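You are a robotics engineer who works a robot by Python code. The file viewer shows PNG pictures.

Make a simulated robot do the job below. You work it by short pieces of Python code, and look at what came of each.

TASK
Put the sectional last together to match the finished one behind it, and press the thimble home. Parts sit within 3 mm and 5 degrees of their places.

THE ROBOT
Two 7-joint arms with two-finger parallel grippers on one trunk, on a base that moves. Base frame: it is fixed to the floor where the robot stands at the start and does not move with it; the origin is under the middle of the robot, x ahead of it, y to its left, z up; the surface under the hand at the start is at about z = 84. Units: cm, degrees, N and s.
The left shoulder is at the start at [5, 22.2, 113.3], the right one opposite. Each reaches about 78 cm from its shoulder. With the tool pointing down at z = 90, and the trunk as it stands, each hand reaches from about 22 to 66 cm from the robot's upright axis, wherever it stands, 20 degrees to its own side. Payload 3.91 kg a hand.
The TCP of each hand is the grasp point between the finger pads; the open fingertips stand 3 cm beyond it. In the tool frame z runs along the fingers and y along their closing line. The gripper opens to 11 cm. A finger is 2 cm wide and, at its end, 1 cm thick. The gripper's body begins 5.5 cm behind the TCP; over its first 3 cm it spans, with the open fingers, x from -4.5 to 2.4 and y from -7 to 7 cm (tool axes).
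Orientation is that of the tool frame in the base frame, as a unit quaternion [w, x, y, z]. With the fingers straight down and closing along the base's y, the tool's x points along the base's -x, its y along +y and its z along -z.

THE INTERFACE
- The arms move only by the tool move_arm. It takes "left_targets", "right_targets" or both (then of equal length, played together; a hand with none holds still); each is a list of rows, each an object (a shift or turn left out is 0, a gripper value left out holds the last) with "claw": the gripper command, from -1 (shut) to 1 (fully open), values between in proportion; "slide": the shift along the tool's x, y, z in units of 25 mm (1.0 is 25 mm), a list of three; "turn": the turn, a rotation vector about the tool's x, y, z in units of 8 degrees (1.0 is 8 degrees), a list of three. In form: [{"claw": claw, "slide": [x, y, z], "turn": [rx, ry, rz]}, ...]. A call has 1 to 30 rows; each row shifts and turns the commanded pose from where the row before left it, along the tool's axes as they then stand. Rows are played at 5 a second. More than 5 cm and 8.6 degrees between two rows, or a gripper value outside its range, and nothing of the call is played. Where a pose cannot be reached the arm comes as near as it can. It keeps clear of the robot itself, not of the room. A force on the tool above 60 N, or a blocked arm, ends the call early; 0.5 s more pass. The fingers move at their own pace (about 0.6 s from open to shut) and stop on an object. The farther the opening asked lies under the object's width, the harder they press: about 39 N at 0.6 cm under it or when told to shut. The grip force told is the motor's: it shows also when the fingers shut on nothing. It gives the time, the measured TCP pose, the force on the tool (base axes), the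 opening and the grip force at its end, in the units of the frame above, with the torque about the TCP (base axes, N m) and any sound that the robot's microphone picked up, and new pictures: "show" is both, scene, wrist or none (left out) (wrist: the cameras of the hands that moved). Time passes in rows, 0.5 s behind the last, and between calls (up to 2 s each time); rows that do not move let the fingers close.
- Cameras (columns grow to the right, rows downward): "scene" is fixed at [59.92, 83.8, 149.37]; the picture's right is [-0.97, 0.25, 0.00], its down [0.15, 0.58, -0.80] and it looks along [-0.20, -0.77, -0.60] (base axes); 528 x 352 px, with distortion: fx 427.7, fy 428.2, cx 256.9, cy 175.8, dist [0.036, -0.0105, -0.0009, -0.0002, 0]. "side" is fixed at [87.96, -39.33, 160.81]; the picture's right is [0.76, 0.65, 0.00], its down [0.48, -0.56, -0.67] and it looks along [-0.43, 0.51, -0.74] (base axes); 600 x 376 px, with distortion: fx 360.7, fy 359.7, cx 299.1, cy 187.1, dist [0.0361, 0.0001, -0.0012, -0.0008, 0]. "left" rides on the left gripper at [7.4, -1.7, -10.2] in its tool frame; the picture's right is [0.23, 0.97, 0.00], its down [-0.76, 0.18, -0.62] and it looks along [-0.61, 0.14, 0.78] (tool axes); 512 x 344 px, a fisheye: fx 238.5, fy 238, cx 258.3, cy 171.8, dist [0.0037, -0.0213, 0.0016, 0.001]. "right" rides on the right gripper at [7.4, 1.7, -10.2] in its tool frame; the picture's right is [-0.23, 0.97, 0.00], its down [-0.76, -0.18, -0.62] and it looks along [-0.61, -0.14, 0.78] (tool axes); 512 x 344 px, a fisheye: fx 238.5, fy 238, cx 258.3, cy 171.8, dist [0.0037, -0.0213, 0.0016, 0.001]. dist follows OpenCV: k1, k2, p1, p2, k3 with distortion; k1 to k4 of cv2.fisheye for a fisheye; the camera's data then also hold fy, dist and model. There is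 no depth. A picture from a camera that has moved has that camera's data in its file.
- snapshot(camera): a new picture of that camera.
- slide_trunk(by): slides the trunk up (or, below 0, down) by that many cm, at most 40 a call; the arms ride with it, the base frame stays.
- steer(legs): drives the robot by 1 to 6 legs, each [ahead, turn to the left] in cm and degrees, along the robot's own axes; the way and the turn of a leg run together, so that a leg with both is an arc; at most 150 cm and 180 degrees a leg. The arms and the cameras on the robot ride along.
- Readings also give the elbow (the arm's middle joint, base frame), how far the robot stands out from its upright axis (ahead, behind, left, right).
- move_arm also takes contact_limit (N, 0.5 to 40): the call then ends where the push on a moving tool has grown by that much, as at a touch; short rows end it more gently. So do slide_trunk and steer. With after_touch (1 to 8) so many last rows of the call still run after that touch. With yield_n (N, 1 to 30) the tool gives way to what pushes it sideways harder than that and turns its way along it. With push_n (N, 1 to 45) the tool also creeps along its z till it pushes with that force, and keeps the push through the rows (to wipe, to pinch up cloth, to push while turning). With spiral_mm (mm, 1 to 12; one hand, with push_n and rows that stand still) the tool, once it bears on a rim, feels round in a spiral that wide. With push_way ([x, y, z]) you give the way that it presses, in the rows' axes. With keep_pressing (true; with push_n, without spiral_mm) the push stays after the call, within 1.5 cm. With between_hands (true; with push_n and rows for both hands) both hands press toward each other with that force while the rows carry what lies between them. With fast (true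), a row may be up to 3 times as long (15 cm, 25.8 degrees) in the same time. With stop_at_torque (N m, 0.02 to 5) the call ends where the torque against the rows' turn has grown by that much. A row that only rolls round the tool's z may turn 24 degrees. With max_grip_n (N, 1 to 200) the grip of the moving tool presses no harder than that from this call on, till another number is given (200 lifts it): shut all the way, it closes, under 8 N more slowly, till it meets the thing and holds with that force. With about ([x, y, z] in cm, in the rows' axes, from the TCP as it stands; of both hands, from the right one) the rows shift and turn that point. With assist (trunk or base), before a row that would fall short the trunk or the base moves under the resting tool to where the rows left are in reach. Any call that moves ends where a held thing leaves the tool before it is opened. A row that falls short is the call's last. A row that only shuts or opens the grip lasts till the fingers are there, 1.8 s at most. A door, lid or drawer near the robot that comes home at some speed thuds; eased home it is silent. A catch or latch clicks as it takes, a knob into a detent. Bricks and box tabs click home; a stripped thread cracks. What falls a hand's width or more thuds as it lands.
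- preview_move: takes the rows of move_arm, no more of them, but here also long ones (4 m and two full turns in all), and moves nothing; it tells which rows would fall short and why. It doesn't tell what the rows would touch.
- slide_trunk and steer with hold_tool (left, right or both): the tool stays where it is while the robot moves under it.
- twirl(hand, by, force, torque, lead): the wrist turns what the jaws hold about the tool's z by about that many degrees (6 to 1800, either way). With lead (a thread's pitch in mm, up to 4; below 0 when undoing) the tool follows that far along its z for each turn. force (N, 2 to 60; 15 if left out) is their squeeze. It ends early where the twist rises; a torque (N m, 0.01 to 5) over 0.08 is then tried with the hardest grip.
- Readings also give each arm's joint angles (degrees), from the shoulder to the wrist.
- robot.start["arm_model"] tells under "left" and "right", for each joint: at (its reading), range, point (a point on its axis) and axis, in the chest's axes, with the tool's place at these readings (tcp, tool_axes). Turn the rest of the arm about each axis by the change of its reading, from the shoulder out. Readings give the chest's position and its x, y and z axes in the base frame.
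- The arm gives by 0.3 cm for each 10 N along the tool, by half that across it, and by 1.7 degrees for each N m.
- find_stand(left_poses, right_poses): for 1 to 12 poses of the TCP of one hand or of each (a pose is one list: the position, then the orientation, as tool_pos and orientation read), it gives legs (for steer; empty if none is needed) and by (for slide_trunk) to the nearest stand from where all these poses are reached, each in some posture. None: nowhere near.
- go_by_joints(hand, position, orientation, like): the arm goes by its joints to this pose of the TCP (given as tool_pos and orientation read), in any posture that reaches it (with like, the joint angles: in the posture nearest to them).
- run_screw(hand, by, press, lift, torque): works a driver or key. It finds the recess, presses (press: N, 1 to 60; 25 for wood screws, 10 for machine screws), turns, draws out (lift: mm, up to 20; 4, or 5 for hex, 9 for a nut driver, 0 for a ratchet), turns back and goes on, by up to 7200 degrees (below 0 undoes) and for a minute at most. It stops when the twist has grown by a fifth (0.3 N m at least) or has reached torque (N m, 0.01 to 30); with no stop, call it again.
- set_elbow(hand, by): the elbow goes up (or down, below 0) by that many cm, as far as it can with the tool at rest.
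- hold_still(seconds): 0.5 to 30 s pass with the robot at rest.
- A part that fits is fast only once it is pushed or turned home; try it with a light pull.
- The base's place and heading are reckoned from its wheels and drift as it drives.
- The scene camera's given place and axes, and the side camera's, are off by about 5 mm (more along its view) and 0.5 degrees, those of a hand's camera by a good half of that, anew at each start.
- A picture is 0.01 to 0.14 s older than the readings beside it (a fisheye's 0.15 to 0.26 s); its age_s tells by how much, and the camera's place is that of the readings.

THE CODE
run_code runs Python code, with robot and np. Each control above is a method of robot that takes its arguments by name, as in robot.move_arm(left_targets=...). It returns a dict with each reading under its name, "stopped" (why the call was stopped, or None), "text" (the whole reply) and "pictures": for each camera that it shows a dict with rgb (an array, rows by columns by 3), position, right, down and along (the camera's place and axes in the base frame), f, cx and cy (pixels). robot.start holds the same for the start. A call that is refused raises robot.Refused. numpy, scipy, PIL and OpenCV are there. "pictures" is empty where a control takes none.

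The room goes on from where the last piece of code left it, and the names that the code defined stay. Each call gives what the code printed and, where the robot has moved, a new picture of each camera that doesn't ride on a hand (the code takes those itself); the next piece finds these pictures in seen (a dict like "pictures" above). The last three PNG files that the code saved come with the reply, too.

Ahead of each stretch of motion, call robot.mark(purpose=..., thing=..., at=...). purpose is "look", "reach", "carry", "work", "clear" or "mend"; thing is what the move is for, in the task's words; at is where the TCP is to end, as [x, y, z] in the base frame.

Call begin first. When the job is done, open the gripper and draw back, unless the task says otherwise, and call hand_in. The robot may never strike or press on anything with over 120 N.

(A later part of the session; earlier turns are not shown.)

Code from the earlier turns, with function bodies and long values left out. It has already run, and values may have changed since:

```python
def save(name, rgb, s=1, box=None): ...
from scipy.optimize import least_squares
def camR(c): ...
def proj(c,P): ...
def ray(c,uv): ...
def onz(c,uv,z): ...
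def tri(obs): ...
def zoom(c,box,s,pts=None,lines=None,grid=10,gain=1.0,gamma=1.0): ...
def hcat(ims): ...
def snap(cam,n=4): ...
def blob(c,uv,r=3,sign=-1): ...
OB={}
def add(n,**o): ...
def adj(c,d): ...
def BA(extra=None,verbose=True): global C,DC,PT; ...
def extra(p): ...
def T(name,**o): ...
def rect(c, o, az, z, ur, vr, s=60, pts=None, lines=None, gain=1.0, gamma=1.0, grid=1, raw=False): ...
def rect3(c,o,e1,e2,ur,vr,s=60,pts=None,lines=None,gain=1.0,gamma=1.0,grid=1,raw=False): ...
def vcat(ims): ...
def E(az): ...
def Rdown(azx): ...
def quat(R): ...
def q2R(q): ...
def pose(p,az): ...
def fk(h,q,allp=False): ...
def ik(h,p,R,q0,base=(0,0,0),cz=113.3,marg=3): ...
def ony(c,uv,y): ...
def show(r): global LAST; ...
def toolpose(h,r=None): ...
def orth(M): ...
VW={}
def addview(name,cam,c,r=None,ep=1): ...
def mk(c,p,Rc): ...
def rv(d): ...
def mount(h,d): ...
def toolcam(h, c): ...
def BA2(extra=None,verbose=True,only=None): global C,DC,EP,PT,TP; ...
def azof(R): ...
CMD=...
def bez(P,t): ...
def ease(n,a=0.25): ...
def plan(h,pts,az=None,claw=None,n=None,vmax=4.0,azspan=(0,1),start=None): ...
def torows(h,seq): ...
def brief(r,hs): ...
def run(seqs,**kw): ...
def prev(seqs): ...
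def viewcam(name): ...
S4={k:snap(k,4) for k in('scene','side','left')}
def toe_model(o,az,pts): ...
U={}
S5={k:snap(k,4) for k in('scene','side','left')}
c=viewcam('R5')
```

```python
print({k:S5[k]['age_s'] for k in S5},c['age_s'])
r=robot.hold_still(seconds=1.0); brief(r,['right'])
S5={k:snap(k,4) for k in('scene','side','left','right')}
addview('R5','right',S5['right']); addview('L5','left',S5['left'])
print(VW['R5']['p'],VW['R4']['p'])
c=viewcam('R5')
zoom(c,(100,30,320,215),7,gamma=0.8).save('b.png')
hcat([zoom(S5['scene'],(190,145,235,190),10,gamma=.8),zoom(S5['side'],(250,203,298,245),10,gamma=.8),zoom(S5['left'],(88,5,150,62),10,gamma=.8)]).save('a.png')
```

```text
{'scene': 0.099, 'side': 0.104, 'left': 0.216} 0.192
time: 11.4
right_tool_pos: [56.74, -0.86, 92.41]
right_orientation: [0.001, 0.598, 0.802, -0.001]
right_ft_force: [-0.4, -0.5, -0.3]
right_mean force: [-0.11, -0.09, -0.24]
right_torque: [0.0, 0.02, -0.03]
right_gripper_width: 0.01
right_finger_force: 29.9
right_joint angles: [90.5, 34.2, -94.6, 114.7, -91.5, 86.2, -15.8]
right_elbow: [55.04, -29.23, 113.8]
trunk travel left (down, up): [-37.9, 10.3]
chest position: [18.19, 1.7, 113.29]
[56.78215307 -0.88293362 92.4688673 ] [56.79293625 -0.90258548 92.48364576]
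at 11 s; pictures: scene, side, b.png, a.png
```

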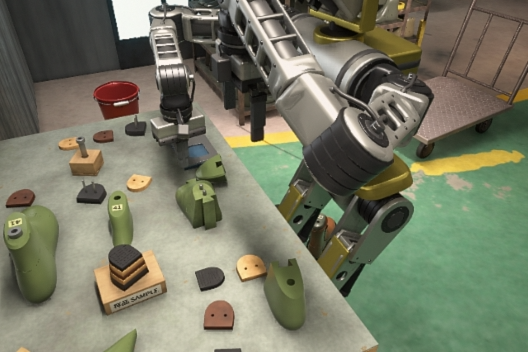

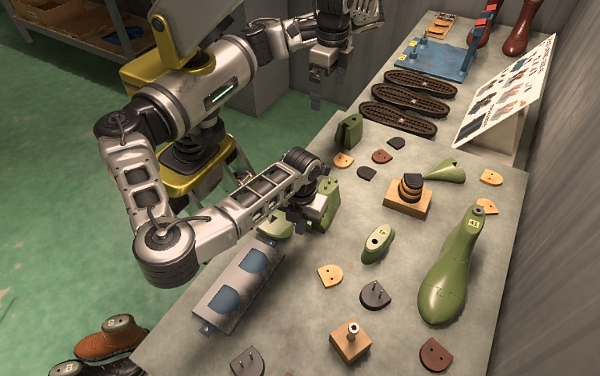

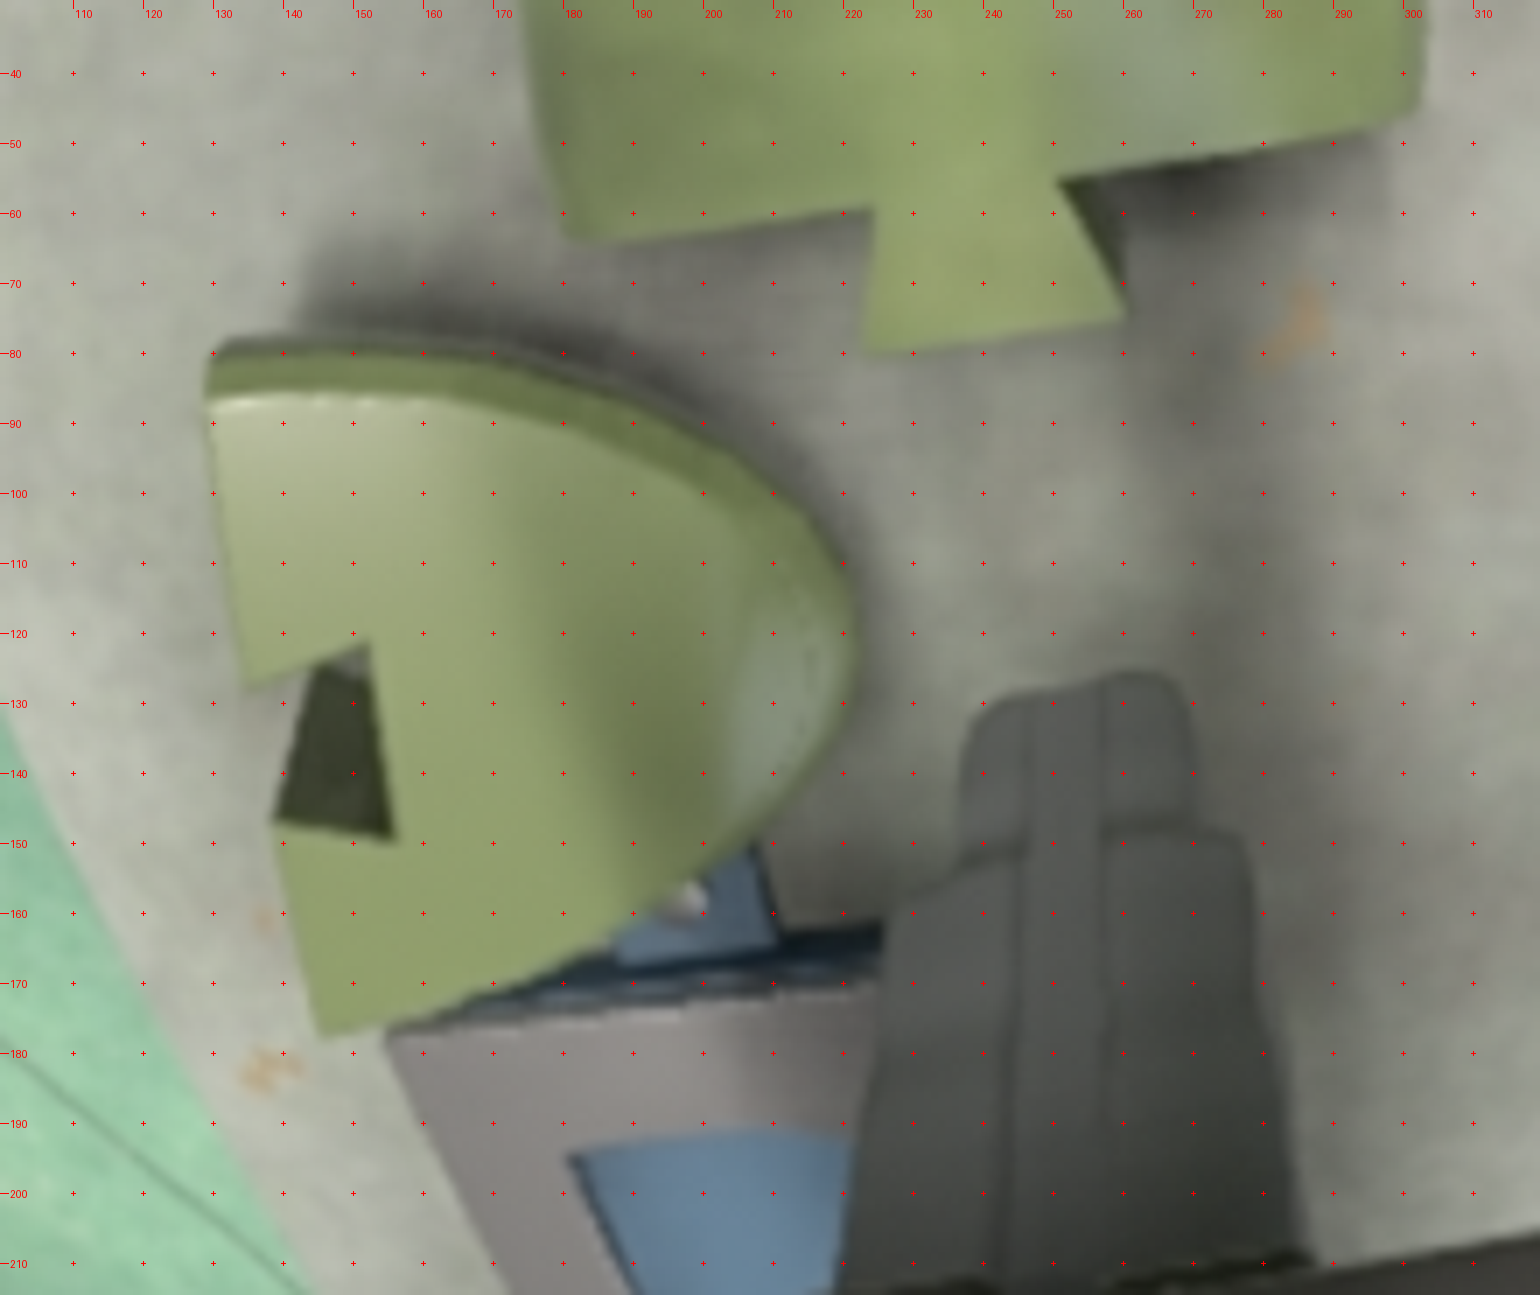

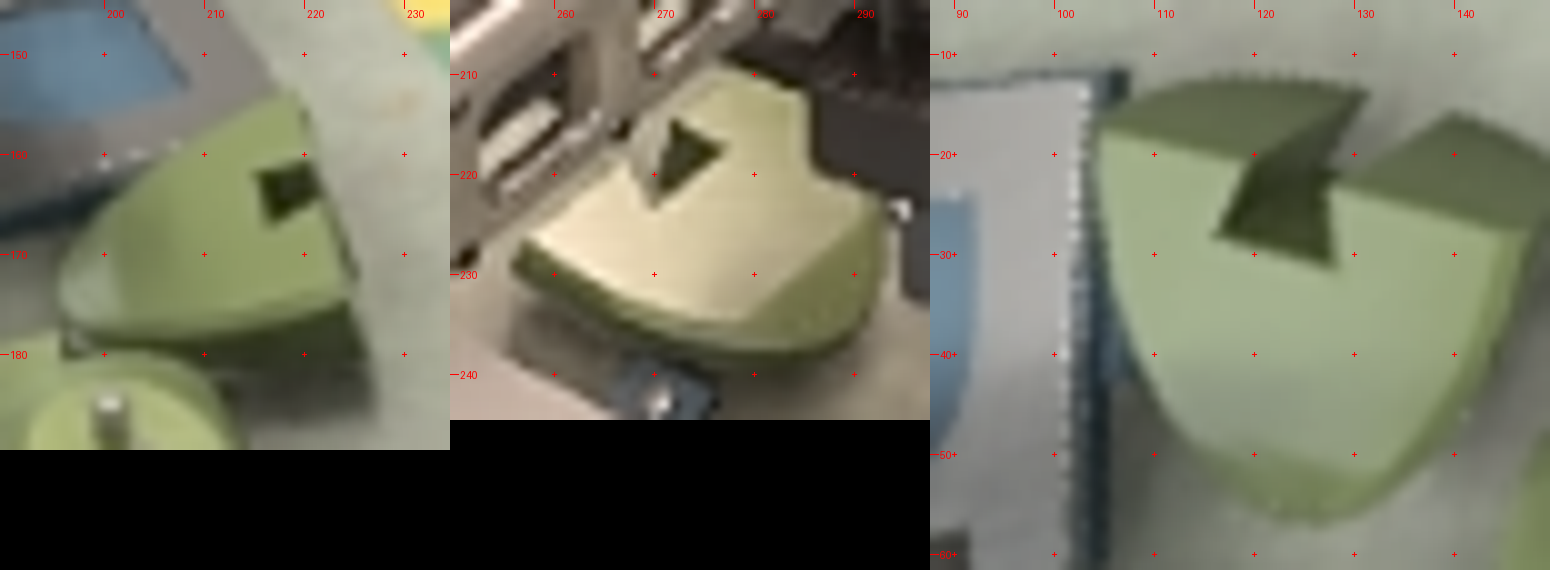

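```python
C['R5']=mk(S5['right'],C['R4']['position'],camR(C['R4'])); C['L5']=mk(S5['left'],C['L4']['position'],camR(C['L4']))
C['scene5']=mk(S5['scene'],C['scene']['position'],camR(C['scene'])); C['side5']=mk(S5['side'],C['side']['position'],camR(C['side']))
U={}
U['d+']=T('deep +y',R5=(152.3,120.8),L5=(128.4,31.7),side5=(277,217.4),scene5=(216.7,167.2))
U['d-']=T('deep -y',R5=(156.3,150.2),L5=(115.8,28.2),side5=(269.8,223.6),scene5=(214.8,161.6))
U['n+']=T('neck +y',R5=(134.7,128.3),L5=(127.3,22.7),side5=(271.7,214.2))
U['n-']=T('neck -y',R5=(138.3,147),L5=(119.5,20.7))
U['c+']=T('corner +y',R5=(129,87),L5=(144.7,27.6),scene5=(224,172.8))
U['c-']=T('corner -y',R5=(145,177.8),L5=(104.3,17.3),side5=(257.3,226.3),scene5=(218.8,153.6))
U['tip']=T('tip',R5=(222.3,122),L5=(126,57),side5=(291,233.5),scene5=(195.7,175.5))
T('scr',R5=(197,158),side5=(270.3,242.3)); print(PT['scrL'])
```

```text
deep +y [48.99 -0.6  87.52] [[-0.7, 0.4], [0.0, -0.4], [0.1, -0.1], [-0.5, 0.3]]
deep -y [48.93 -3.21 87.5 ] [[0.1, -0.3], [0.2, 0.0], [-0.1, 0.0], [-0.1, -0.1]]
neck +y [47.55 -1.   87.91] [[-0.7, 0.2], [0.1, 0.2], [0.0, 0.2]]
neck -y [47.48 -2.73 87.79] [[-0.0, -0.4], [-0.2, 0.0]]
corner +y [47.68  2.3  87.75] [[-0.4, 0.0], [0.1, -0.3], [-0.3, 0.0]]
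corner -y [47.37 -5.95 87.84] [[0.2, -0.2], [0.1, 0.2], [-0.1, 0.0], [0.1, -0.1]]
tip [54.13 -1.12 85.73] [[-0.8, -4.4], [-1.3, -0.3], [0.1, 0.3], [-0.2, -0.4]]
scr [51.52 -5.87 84.76] [[-0.4, 0.1], [0.1, 0.1]]
[51.39166593 -5.83004334 84.59041386]
at 11 s; pictures: none, as the robot has not moved
```

```python
CMD['right']=dict(p=TP['R4'][0].copy(),az=azof(TP['R4'][1])%360,claw=-1.0)
g=np.array([47.42,-1.85,88.8])
s1=plan('right',[(55,-1.5,96),(47.42,-1.85,96.5),(47.42,-1.85,93)],az=-2.1,claw=0.95,vmax=3.0,azspan=(0,.95))
s2=plan('right',[g],start=s1[-1],vmax=1.8)
seq=s1+s2; seq+=[dict(seq[-1]),dict(seq[-1],claw=0.7),dict(seq[-1],claw=-1.0)]
print(len(seq)); prev({'right':seq})
for s in seq: print(s['p'].round(1),round(s['az']),round(s['claw'],2),end=' | ')
```

```text
23
every row is in reach
[56.7 -0.9 92.7] 104 -0.93 | [56.5 -1.  93. ] 100 -0.78 | [56.1 -1.1 93.5] 94 -0.58 | [55.5 -1.2 94. ] 86 -0.31 | [54.8 -1.3 94.4] 78 -0.03 | [54.  -1.4 94.8] 70 0.25 | [53.2 -1.4 95.1] 62 0.53 | [52.4 -1.5 95.3] 54 0.81 | [51.6 -1.6 95.4] 45 0.95 | [50.8 -1.6 95.4] 37 0.95 | [49.9 -1.7 95.3] 29 0.95 | [49.1 -1.8 95.1] 21 0.95 | [48.4 -1.8 94.7] 13 0.95 | [47.8 -1.8 94.2] 5 0.95 | [47.5 -1.8 93.6] -2 0.95 | [47.4 -1.8 93.2] -2 0.95 | [47.4 -1.8 93. ] -2 0.95 | [47.4 -1.8 91.7] -2 0.95 | [47.4 -1.8 90.1] -2 0.95 | [47.4 -1.8 88.8] -2 0.95 | [47.4 -1.8 88.8] -2 0.95 | [47.4 -1.8 88.8] -2 0.7 | [47.4 -1.8 88.8] -2 -1.0 |
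at 11 s; pictures: scene, side
```

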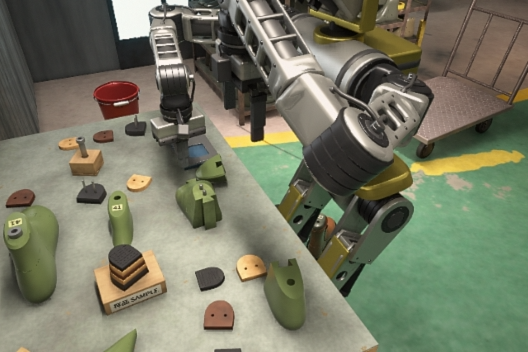

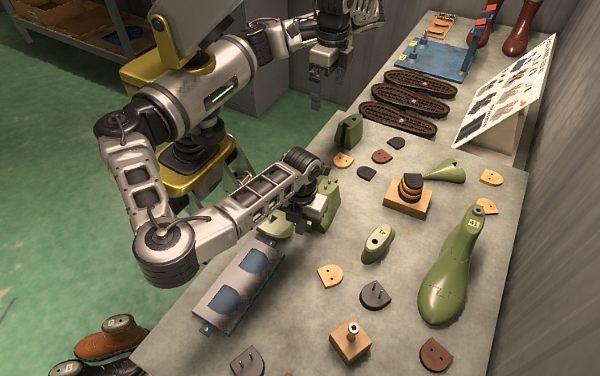

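```python
robot.mark(purpose='mend',thing='round toe of the last',at=[float(v) for v in g])
r=run({'right':seq})
c=snap('right'); addview('R6','right',c); save('a.png',c['rgb'],3)
```

```text
time: 17.2
right_tool_pos: [47.3, -1.81, 88.63]
right_orientation: [0.002, 1.0, -0.018, 0.0]
right_ft_force: [0.1, -0.3, 0.1]
right_mean force: [-0.02, -0.06, -0.02]
right_torque: [-0.03, 0.01, -0.03]
right_gripper_width: 8.96
right_finger_force: 38.5
right_joint angles: [85.4, 33.9, -99.1, 132.4, -100.7, 84.1, 111.6]
right_elbow: [54.94, -29.31, 110.95]
right joints allow a turn about the tool's z of: [60.0, -280.0]
trunk travel left (down, up): [-37.9, 10.3]
chest position: [18.16, 1.73, 113.37]
stopped: None
right cmd [47.42 -1.85 88.8 ] -2.1 read-cmd [-0.12  0.04 -0.17] rot [-0.23  0.    0.04]
at 17 s; pictures: scene, side, a.png
```

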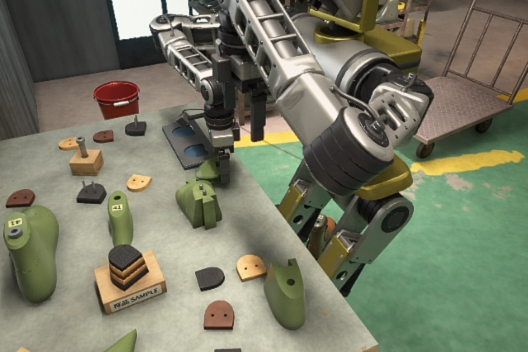

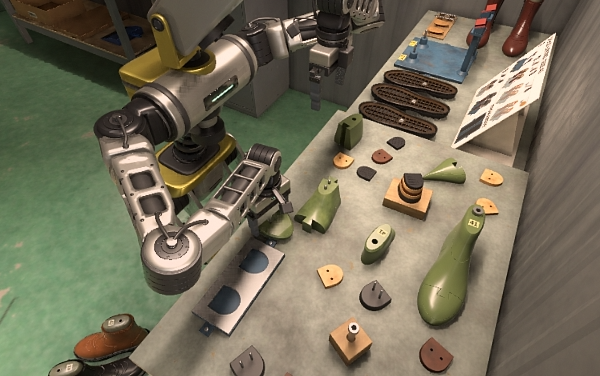

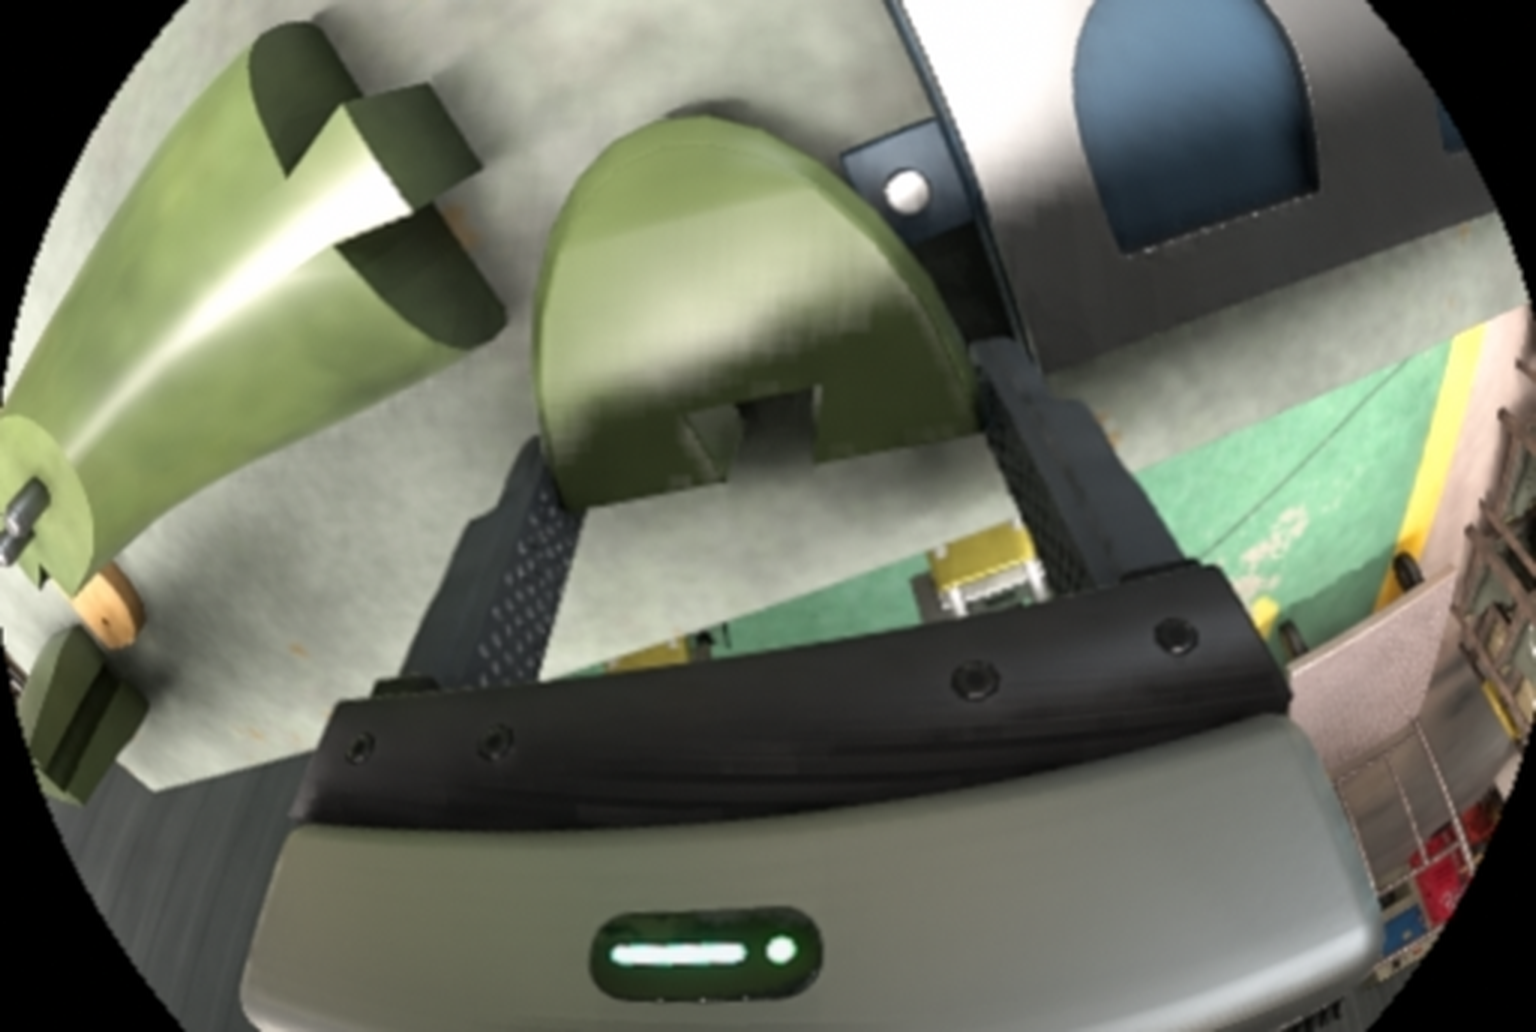

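```python
seq=plan('right',[CMD['right']['p']+[0,0,2.5]],vmax=1.2); seq+=[dict(seq[-1])]*3
robot.mark(purpose='mend',thing='round toe of the last',at=[float(v) for v in seq[-1]['p']])
r=run({'right':seq})
c=snap('right'); addview('R7','right',c); save('a.png',c['rgb'],3)
```

```text
time: 18.5
right_tool_pos: [47.23, -1.76, 91.15]
right_orientation: [0.002, 1.0, -0.018, -0.001]
right_ft_force: [-0.5, 0.5, -1.6]
right_mean force: [-0.2, -0.49, -0.94]
right_torque: [0.01, 0.04, -0.04]
right_gripper_width: 8.96
right_finger_force: 39.1
right_joint angles: [88.1, 34.1, -95.8, 133.3, -95.8, 86.1, 111.7]
right_elbow: [54.94, -29.18, 112.28]
right joints allow a turn about the tool's z of: [60.0, -280.0]
trunk travel left (down, up): [-37.9, 10.3]
chest position: [18.16, 1.73, 113.37]
stopped: None
right cmd [47.42 -1.85 91.3 ] -2.1 read-cmd [-0.19  0.09 -0.15] rot [-0.23  0.12  0.04]
at 19 s; pictures: scene, side, a.png
```

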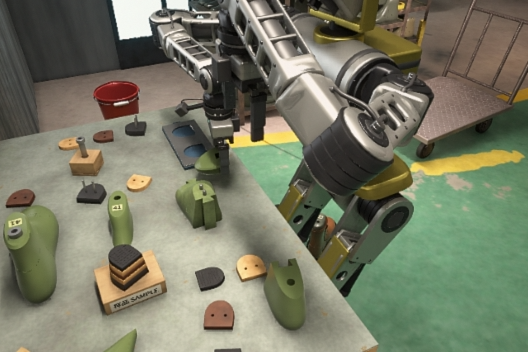

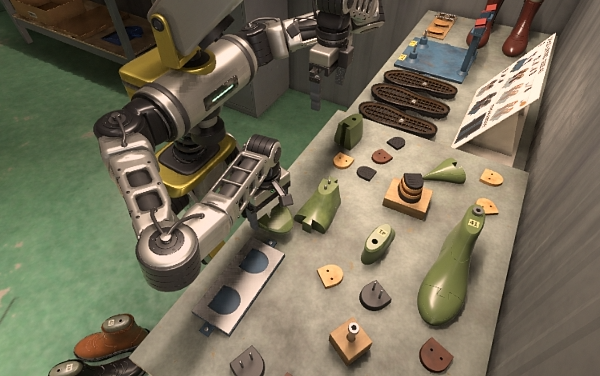

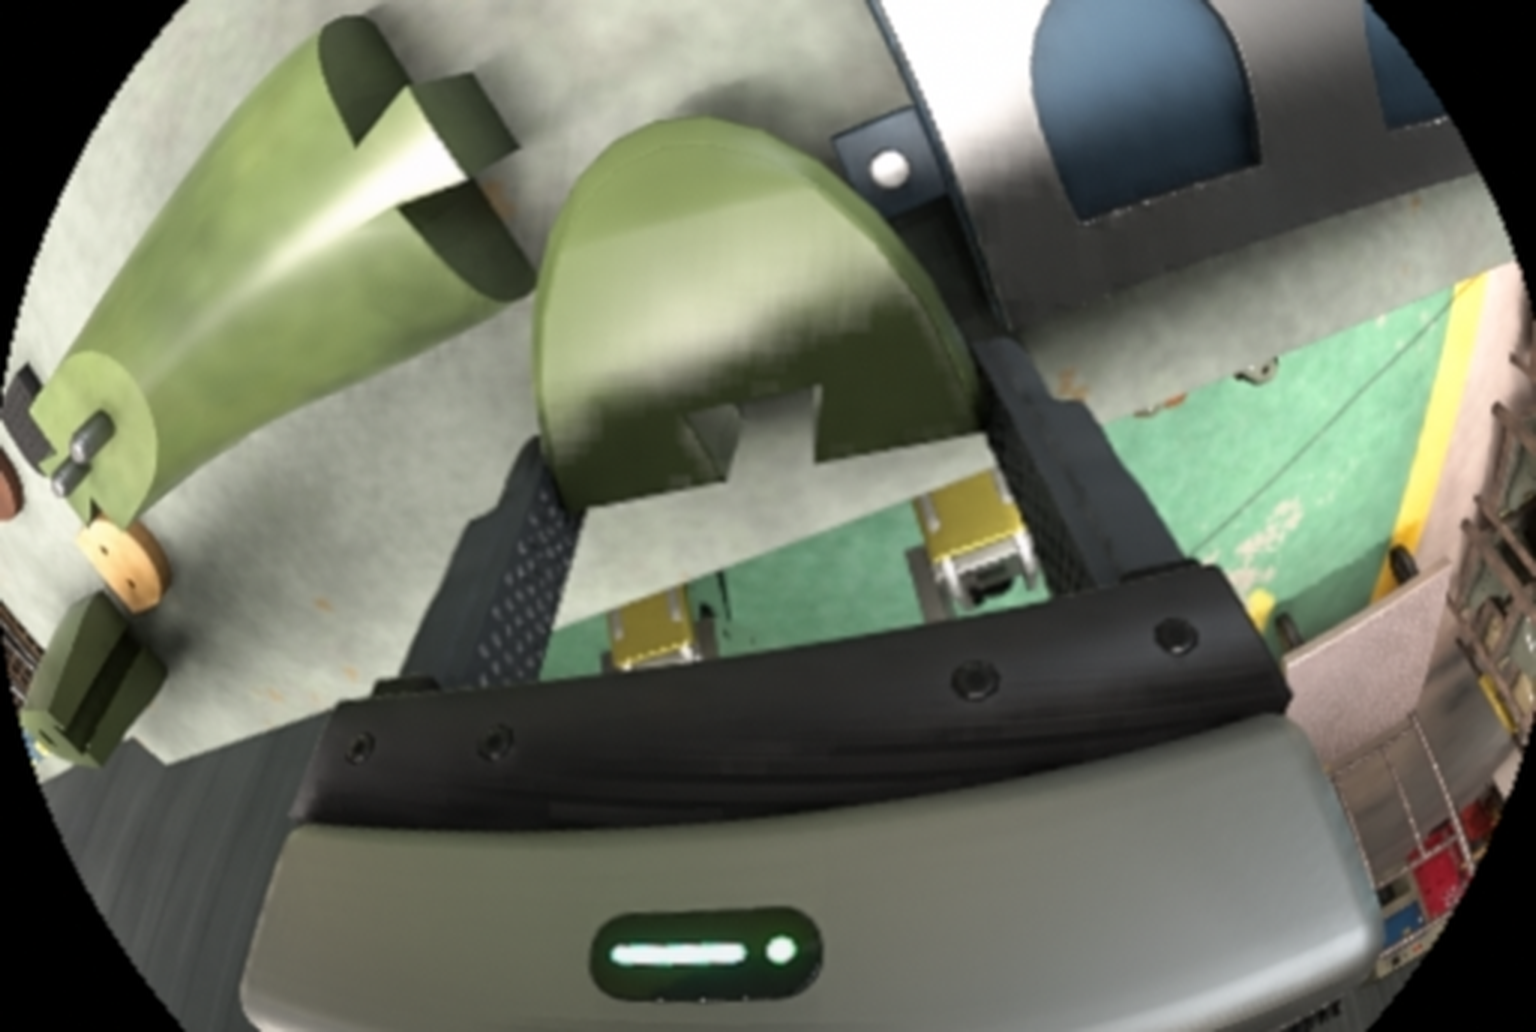

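```python
p=CMD['right']['p']
seq=plan('right',[p+[1,-2,2.6],(60,-13,93.8),(68.5,-15,93.8)],az=120,vmax=2.5,azspan=(0.12,1)); seq+=[dict(seq[-1])]
print(len(seq)); prev({'right':seq})
for s in seq: print(s['p'].round(1),round(s['az']),(s['p']+7*E(s['az']))[:2].round(1),end=' | ')
```

```text
22
every row is in reach
[47.6 -2.1 91.6] -2 [54.6 -2.3] | [47.9 -2.5 91.9] -2 [54.9 -2.8] | [48.5 -3.1 92.3] -2 [55.5 -3.4] | [49.3 -3.9 92.6] -2 [56.3 -4.1] | [50.4 -4.9 92.9] 6 [57.4 -4.1] | [51.6 -5.8 93.1] 14 [58.3 -4. ] | [52.7 -6.7 93.3] 22 [59.2 -4. ] | [53.9 -7.6 93.4] 31 [59.9 -4. ] | [55.1 -8.4 93.5] 39 [60.6 -4. ] | [56.3 -9.2 93.6] 47 [61.2 -4.1] | [ 57.6 -10.   93.7] 55 [61.6 -4.3] | [ 58.9 -10.8  93.7] 63 [62.1 -4.6] | [ 60.1 -11.5  93.7] 71 [62.5 -4.9] | [ 61.5 -12.2  93.8] 79 [62.8 -5.4] | [ 62.8 -12.9  93.8] 87 [63.2 -5.9] | [ 64.1 -13.5  93.8] 95 [63.5 -6.5] | [ 65.5 -14.1  93.8] 103 [63.9 -7.2] | [ 66.6 -14.5  93.8] 109 [64.3 -7.9] | [ 67.5 -14.7  93.8] 115 [64.6 -8.4] | [ 68.1 -14.9  93.8] 118 [64.9 -8.7] | [ 68.5 -15.   93.8] 120 [65.  -8.9] | [ 68.5 -15.   93.8] 120 [65.  -8.9] |
at 19 s; pictures: scene, side
```

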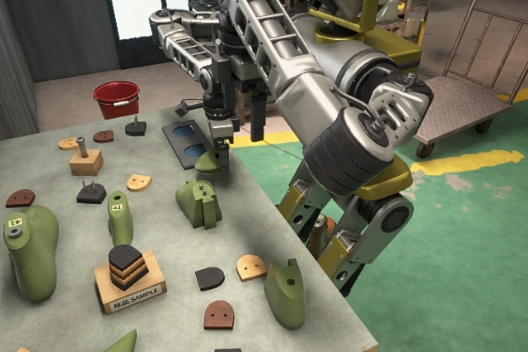

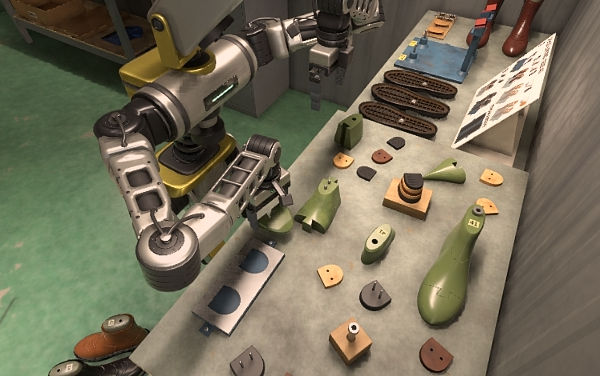

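```python
robot.mark(purpose='mend',thing='round toe of the last',at=[68.5,-15,93.8])
r=run({'right':seq})
c=snap('right'); addview('R8','right',c); save('a.png',c['rgb'],3)
```

```text
time: 23.0
right_tool_pos: [68.37, -14.89, 93.68]
right_orientation: [0.003, 0.5, 0.866, -0.001]
right_ft_force: [0.2, -0.3, -1.5]
right_torque: [-0.03, 0.0, 0.0]
right_gripper_width: 8.96
right_finger_force: 39.1
right_joint angles: [91.2, 52.0, -93.6, 98.0, -89.9, 87.5, -63.8]
right_elbow: [50.72, -37.51, 113.84]
right joints allow a turn about the tool's z of: [230.0, -100.0]
trunk travel left (down, up): [-37.9, 10.3]
chest position: [18.09, 1.7, 113.74]
stopped: None
right cmd [ 68.5 -15.   93.8] 120.0 read-cmd [-0.13  0.11 -0.12] rot [-0.27 -0.24 -0.  ]
at 23 s; pictures: scene, side, a.png
```

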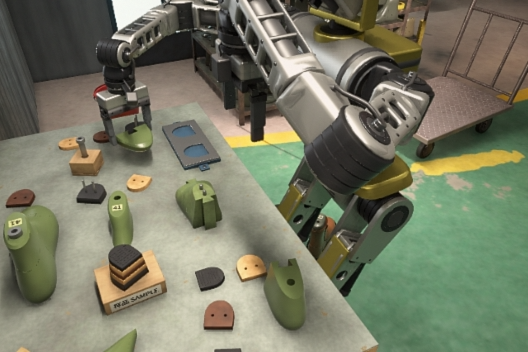

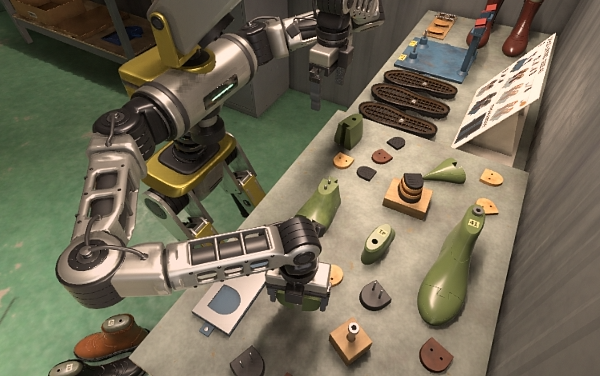

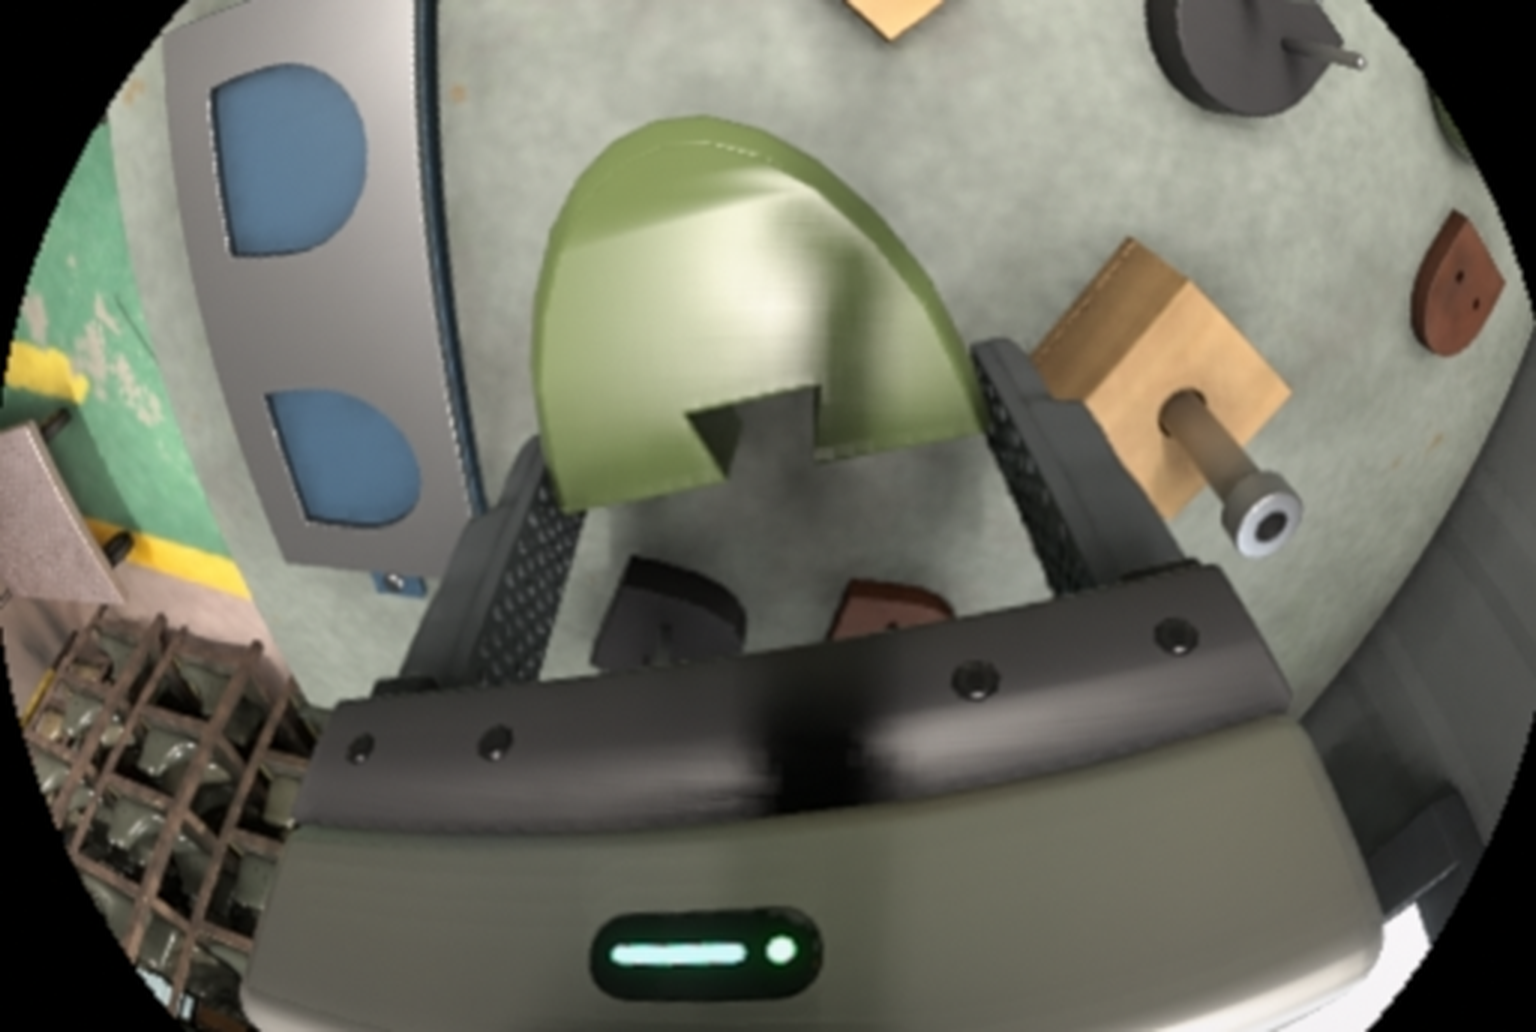

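```python
robot.mark(purpose='mend',thing='round toe of the last',at=[68.5,-15,93.8])
r=run({'right':[dict(CMD['right'])]*3},max_grip_n=7)
c=snap('right',2); save('a.png',c['rgb'],2)
```

```text
time: 23.7
right_tool_pos: [68.37, -14.89, 93.64]
right_orientation: [0.004, 0.5, 0.866, -0.002]
right_ft_force: [-0.7, 0.3, -1.3]
right_mean force: [0.27, 0.05, -1.31]
right_torque: [-0.05, -0.03, 0.0]
right_gripper_width: 9.03
right_finger_force: 10.1
right_joint angles: [91.2, 52.0, -93.7, 98.0, -90.0, 87.5, -63.8]
right_elbow: [50.72, -37.51, 113.84]
right joints allow a turn about the tool's z of: [230.0, -100.0]
trunk travel left (down, up): [-37.9, 10.3]
chest position: [18.09, 1.7, 113.74]
stopped: None
right cmd [ 68.5 -15.   93.8] 120.0 read-cmd [-0.13  0.11 -0.16] rot [-0.43 -0.28 -0.  ]
at 24 s; pictures: scene, side, a.png
```

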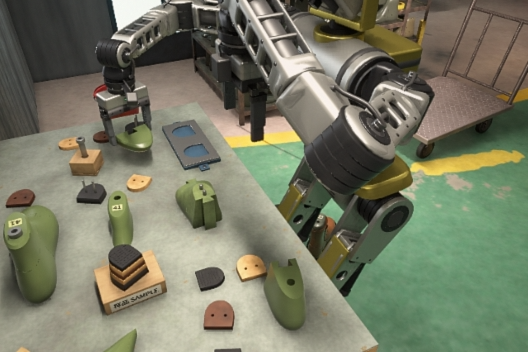

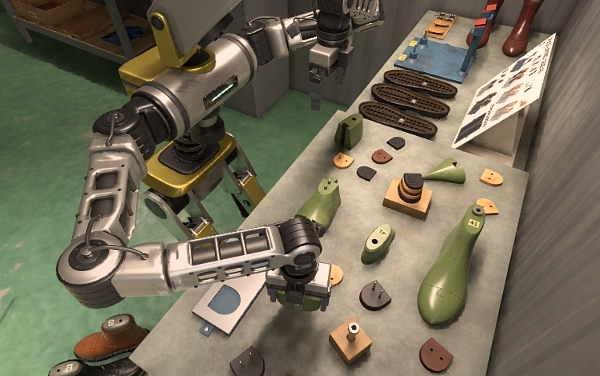

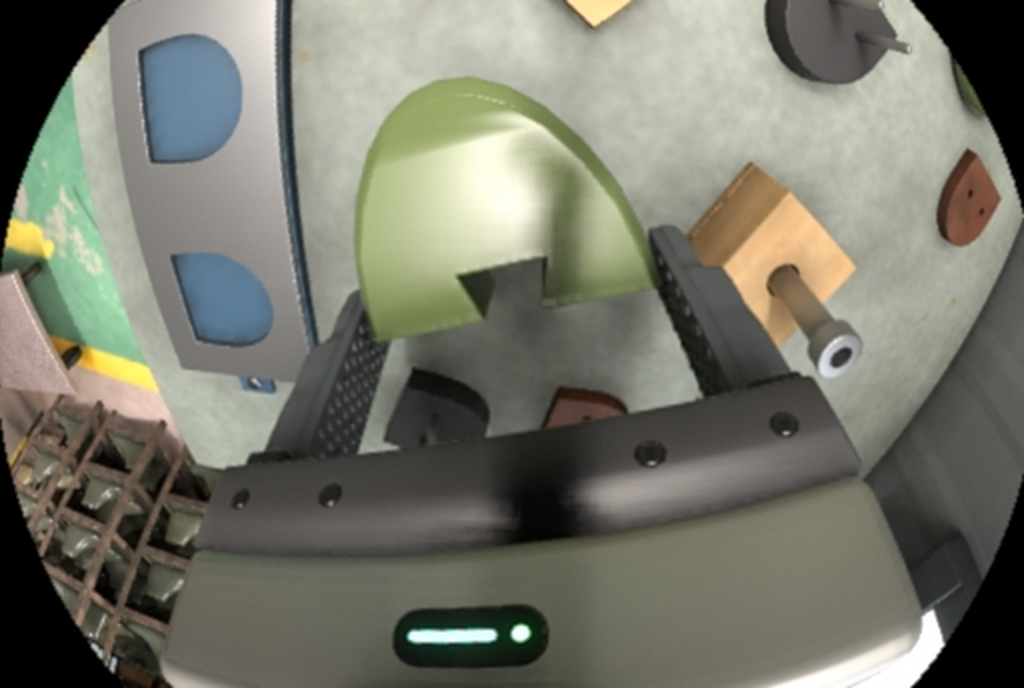

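```python
r=run({'right':[dict(CMD['right'])]*7},max_grip_n=4)
c=snap('right',2); save('a.png',c['rgb'],2)
```

```text
time: 25.2
right_tool_pos: [68.4, -14.9, 93.69]
right_orientation: [-0.001, 0.5, 0.866, -0.004]
right_ft_force: [-0.5, -0.3, -1.4]
right_mean force: [0.06, 0.01, -1.05]
right_torque: [0.02, -0.01, -0.01]
right_gripper_width: 9.04
right_finger_force: 4.6
right_joint angles: [91.2, 51.9, -93.6, 97.5, -89.5, 87.7, -64.2]
right_elbow: [50.88, -37.87, 113.91]
right joints allow a turn about the tool's z of: [230.0, -100.0]
trunk travel left (down, up): [-37.9, 10.3]
chest position: [18.09, 1.7, 113.74]
stopped: None
right cmd [ 68.5 -15.   93.8] 120.0 read-cmd [-0.1   0.1  -0.11] rot [-0.34  0.33 -0.  ]
at 25 s; pictures: scene, side, a.png
```

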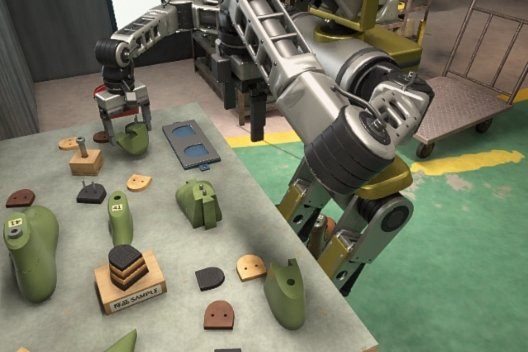

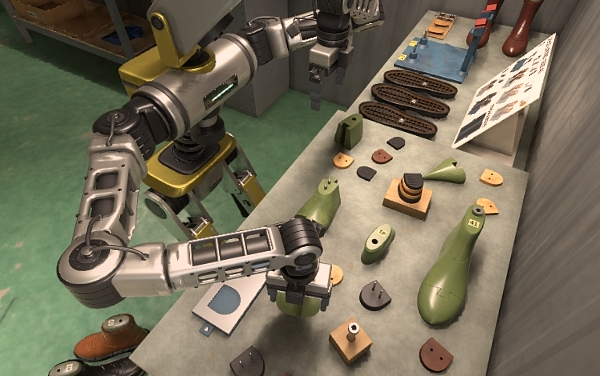

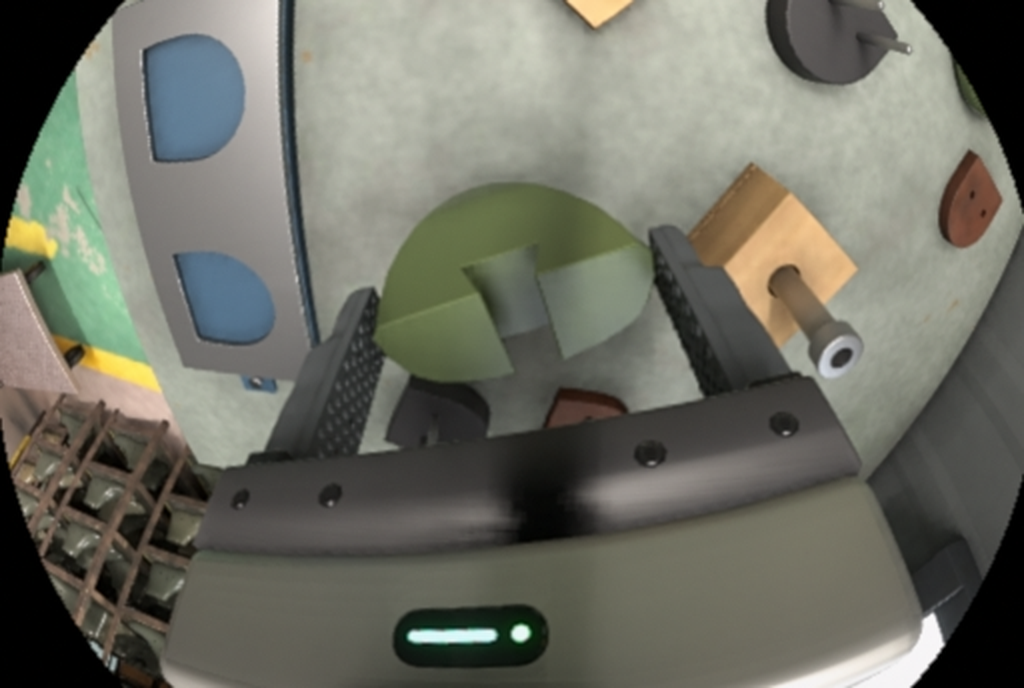

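```python
c9=snap('right',4)
vcat([zoom(c9,(178,85,338,200),8,gamma=.8),zoom(VW['R8']['c'],(172,115,338,180),8,gamma=.8)]).save('a.png')
```

```text
at 25 s; pictures: a.png
```

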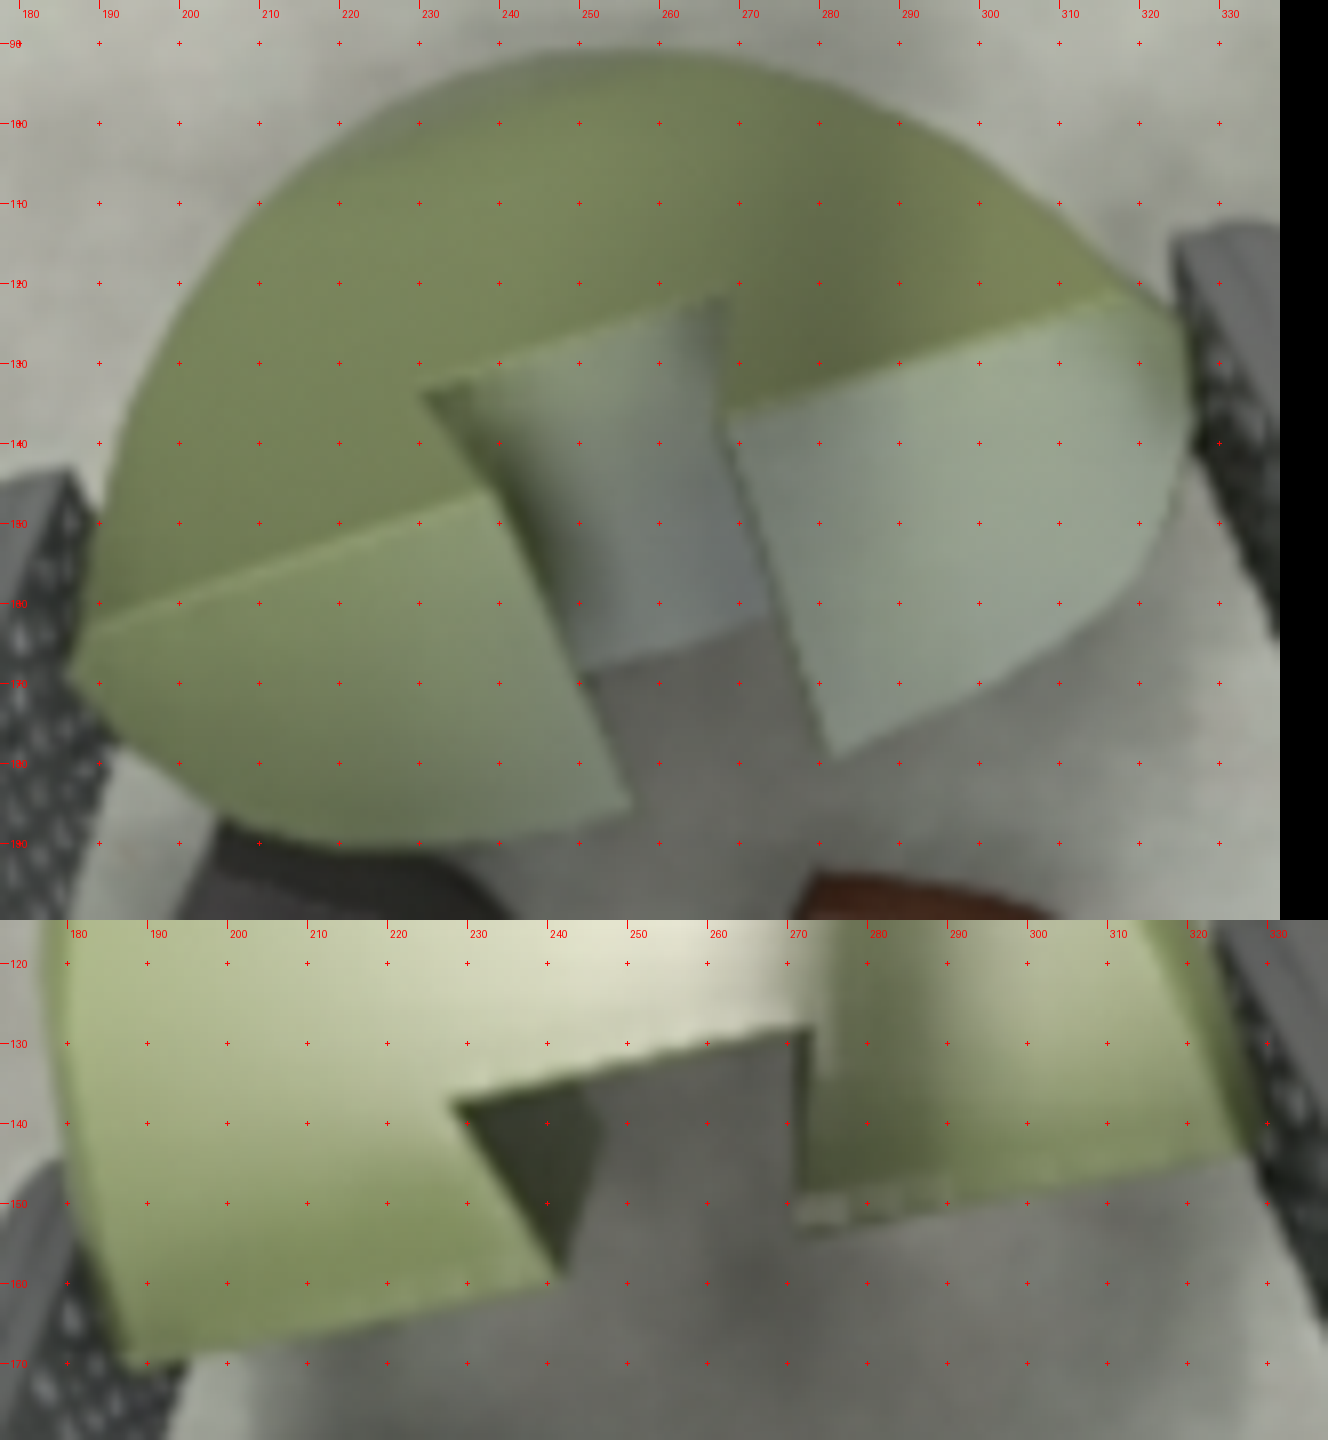

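```python
TOE={'n-':(0,-.87,0),'n+':(0,.87,0),'d-':(1.49,-1.3,0),'d+':(1.49,1.3,0),'c-':(0,-4.13,0),'c+':(0,4.13,0),'tn-':(0,-.87,3.9),'tn+':(0,.87,3.9),'td-':(1.49,-1.3,3.52),'td+':(1.49,1.3,3.52)}
def fitpose(cam,model,obs,R0,t0,prior=None):
    P=np.array([model[k] for k in obs],float); uv=np.array(list(obs.values()),float)
    def f(x):
        r=(proj(cam,P@(rv(x[:3])@R0).T+t0+x[3:])-uv).ravel()
        return r if prior is None else np.r_[r,x/prior]
    s=least_squares(f,np.zeros(6)); R=rv(s.x[:3])@R0
    return R,t0+s.x[3:],s.fun[:2*len(P)].reshape(-1,2)
tc=toolcam('right',c9)
def toerep(R,t):
    print('u',R[:,0].round(3),'v',R[:,1].round(3),'pitch',np.degrees(np.arctan2(R[2,0],R[0,0])).round(1),'t',t.round(2))
    for nm,p in(('rim-',(0,-4.5,.75)),('rim+',(0,4.5,.75)),('tip',(7,0,1.2))): print('  ',nm,(R@p+t).round(2))
R,t,e=fitpose(tc,TOE,{'n-':(242.3,159.7),'n+':(271,154.3),'d-':(227.3,137.2),'d+':(273.3,127.7),'c-':(188,171),'c+':(327,144)},rv([0,-13,0]),np.array([0,0,1.])); toerep(R,t); print(e.round(1).tolist())
R,t,e=fitpose(tc,TOE,{'n-':(239.3,145.5),'n+':(267.6,136.6),'d-':(229.5,133.4),'d+':(268.5,121),'c-':(188.3,163),'c+':(318.5,120.7),'tn-':(257,186),'tn+':(281.7,179.7)},rv([0,-55,0]),np.array([0,0,1.])); toerep(R,t); print(e.round(1).tolist())
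TR,Tt=R,t
```

```text
u [0.97  0.019 0.241] v [-0.032  0.998  0.05 ] pitch 13.9 t [0.2  0.06 0.84]
   rim- [ 0.16 -4.48  1.34]
   rim+ [-0.13  4.51  1.79]
   tip [6.7  0.12 3.69]
[[-1.2, 0.4], [0.2, -0.0], [0.2, -0.0], [0.5, -0.0], [0.4, -0.1], [-0.1, -0.2]]
u [ 0.133 -0.129  0.983] v [0.064 0.991 0.122] pitch 82.3 t [ 0.77 -0.01  1.72]
   rim- [-0.26 -4.43  1.28]
   rim+ [0.31 4.49 2.37]
   tip [ 0.51 -0.86  8.76]
[[-0.6, 0.3], [-0.6, -0.1], [0.6, 0.4], [0.4, -0.1], [0.6, -0.0], [0.8, -0.6], [-0.2, 0.6], [-1.1, -0.6]]
at 25 s; pictures: none, as the robot has not moved
```

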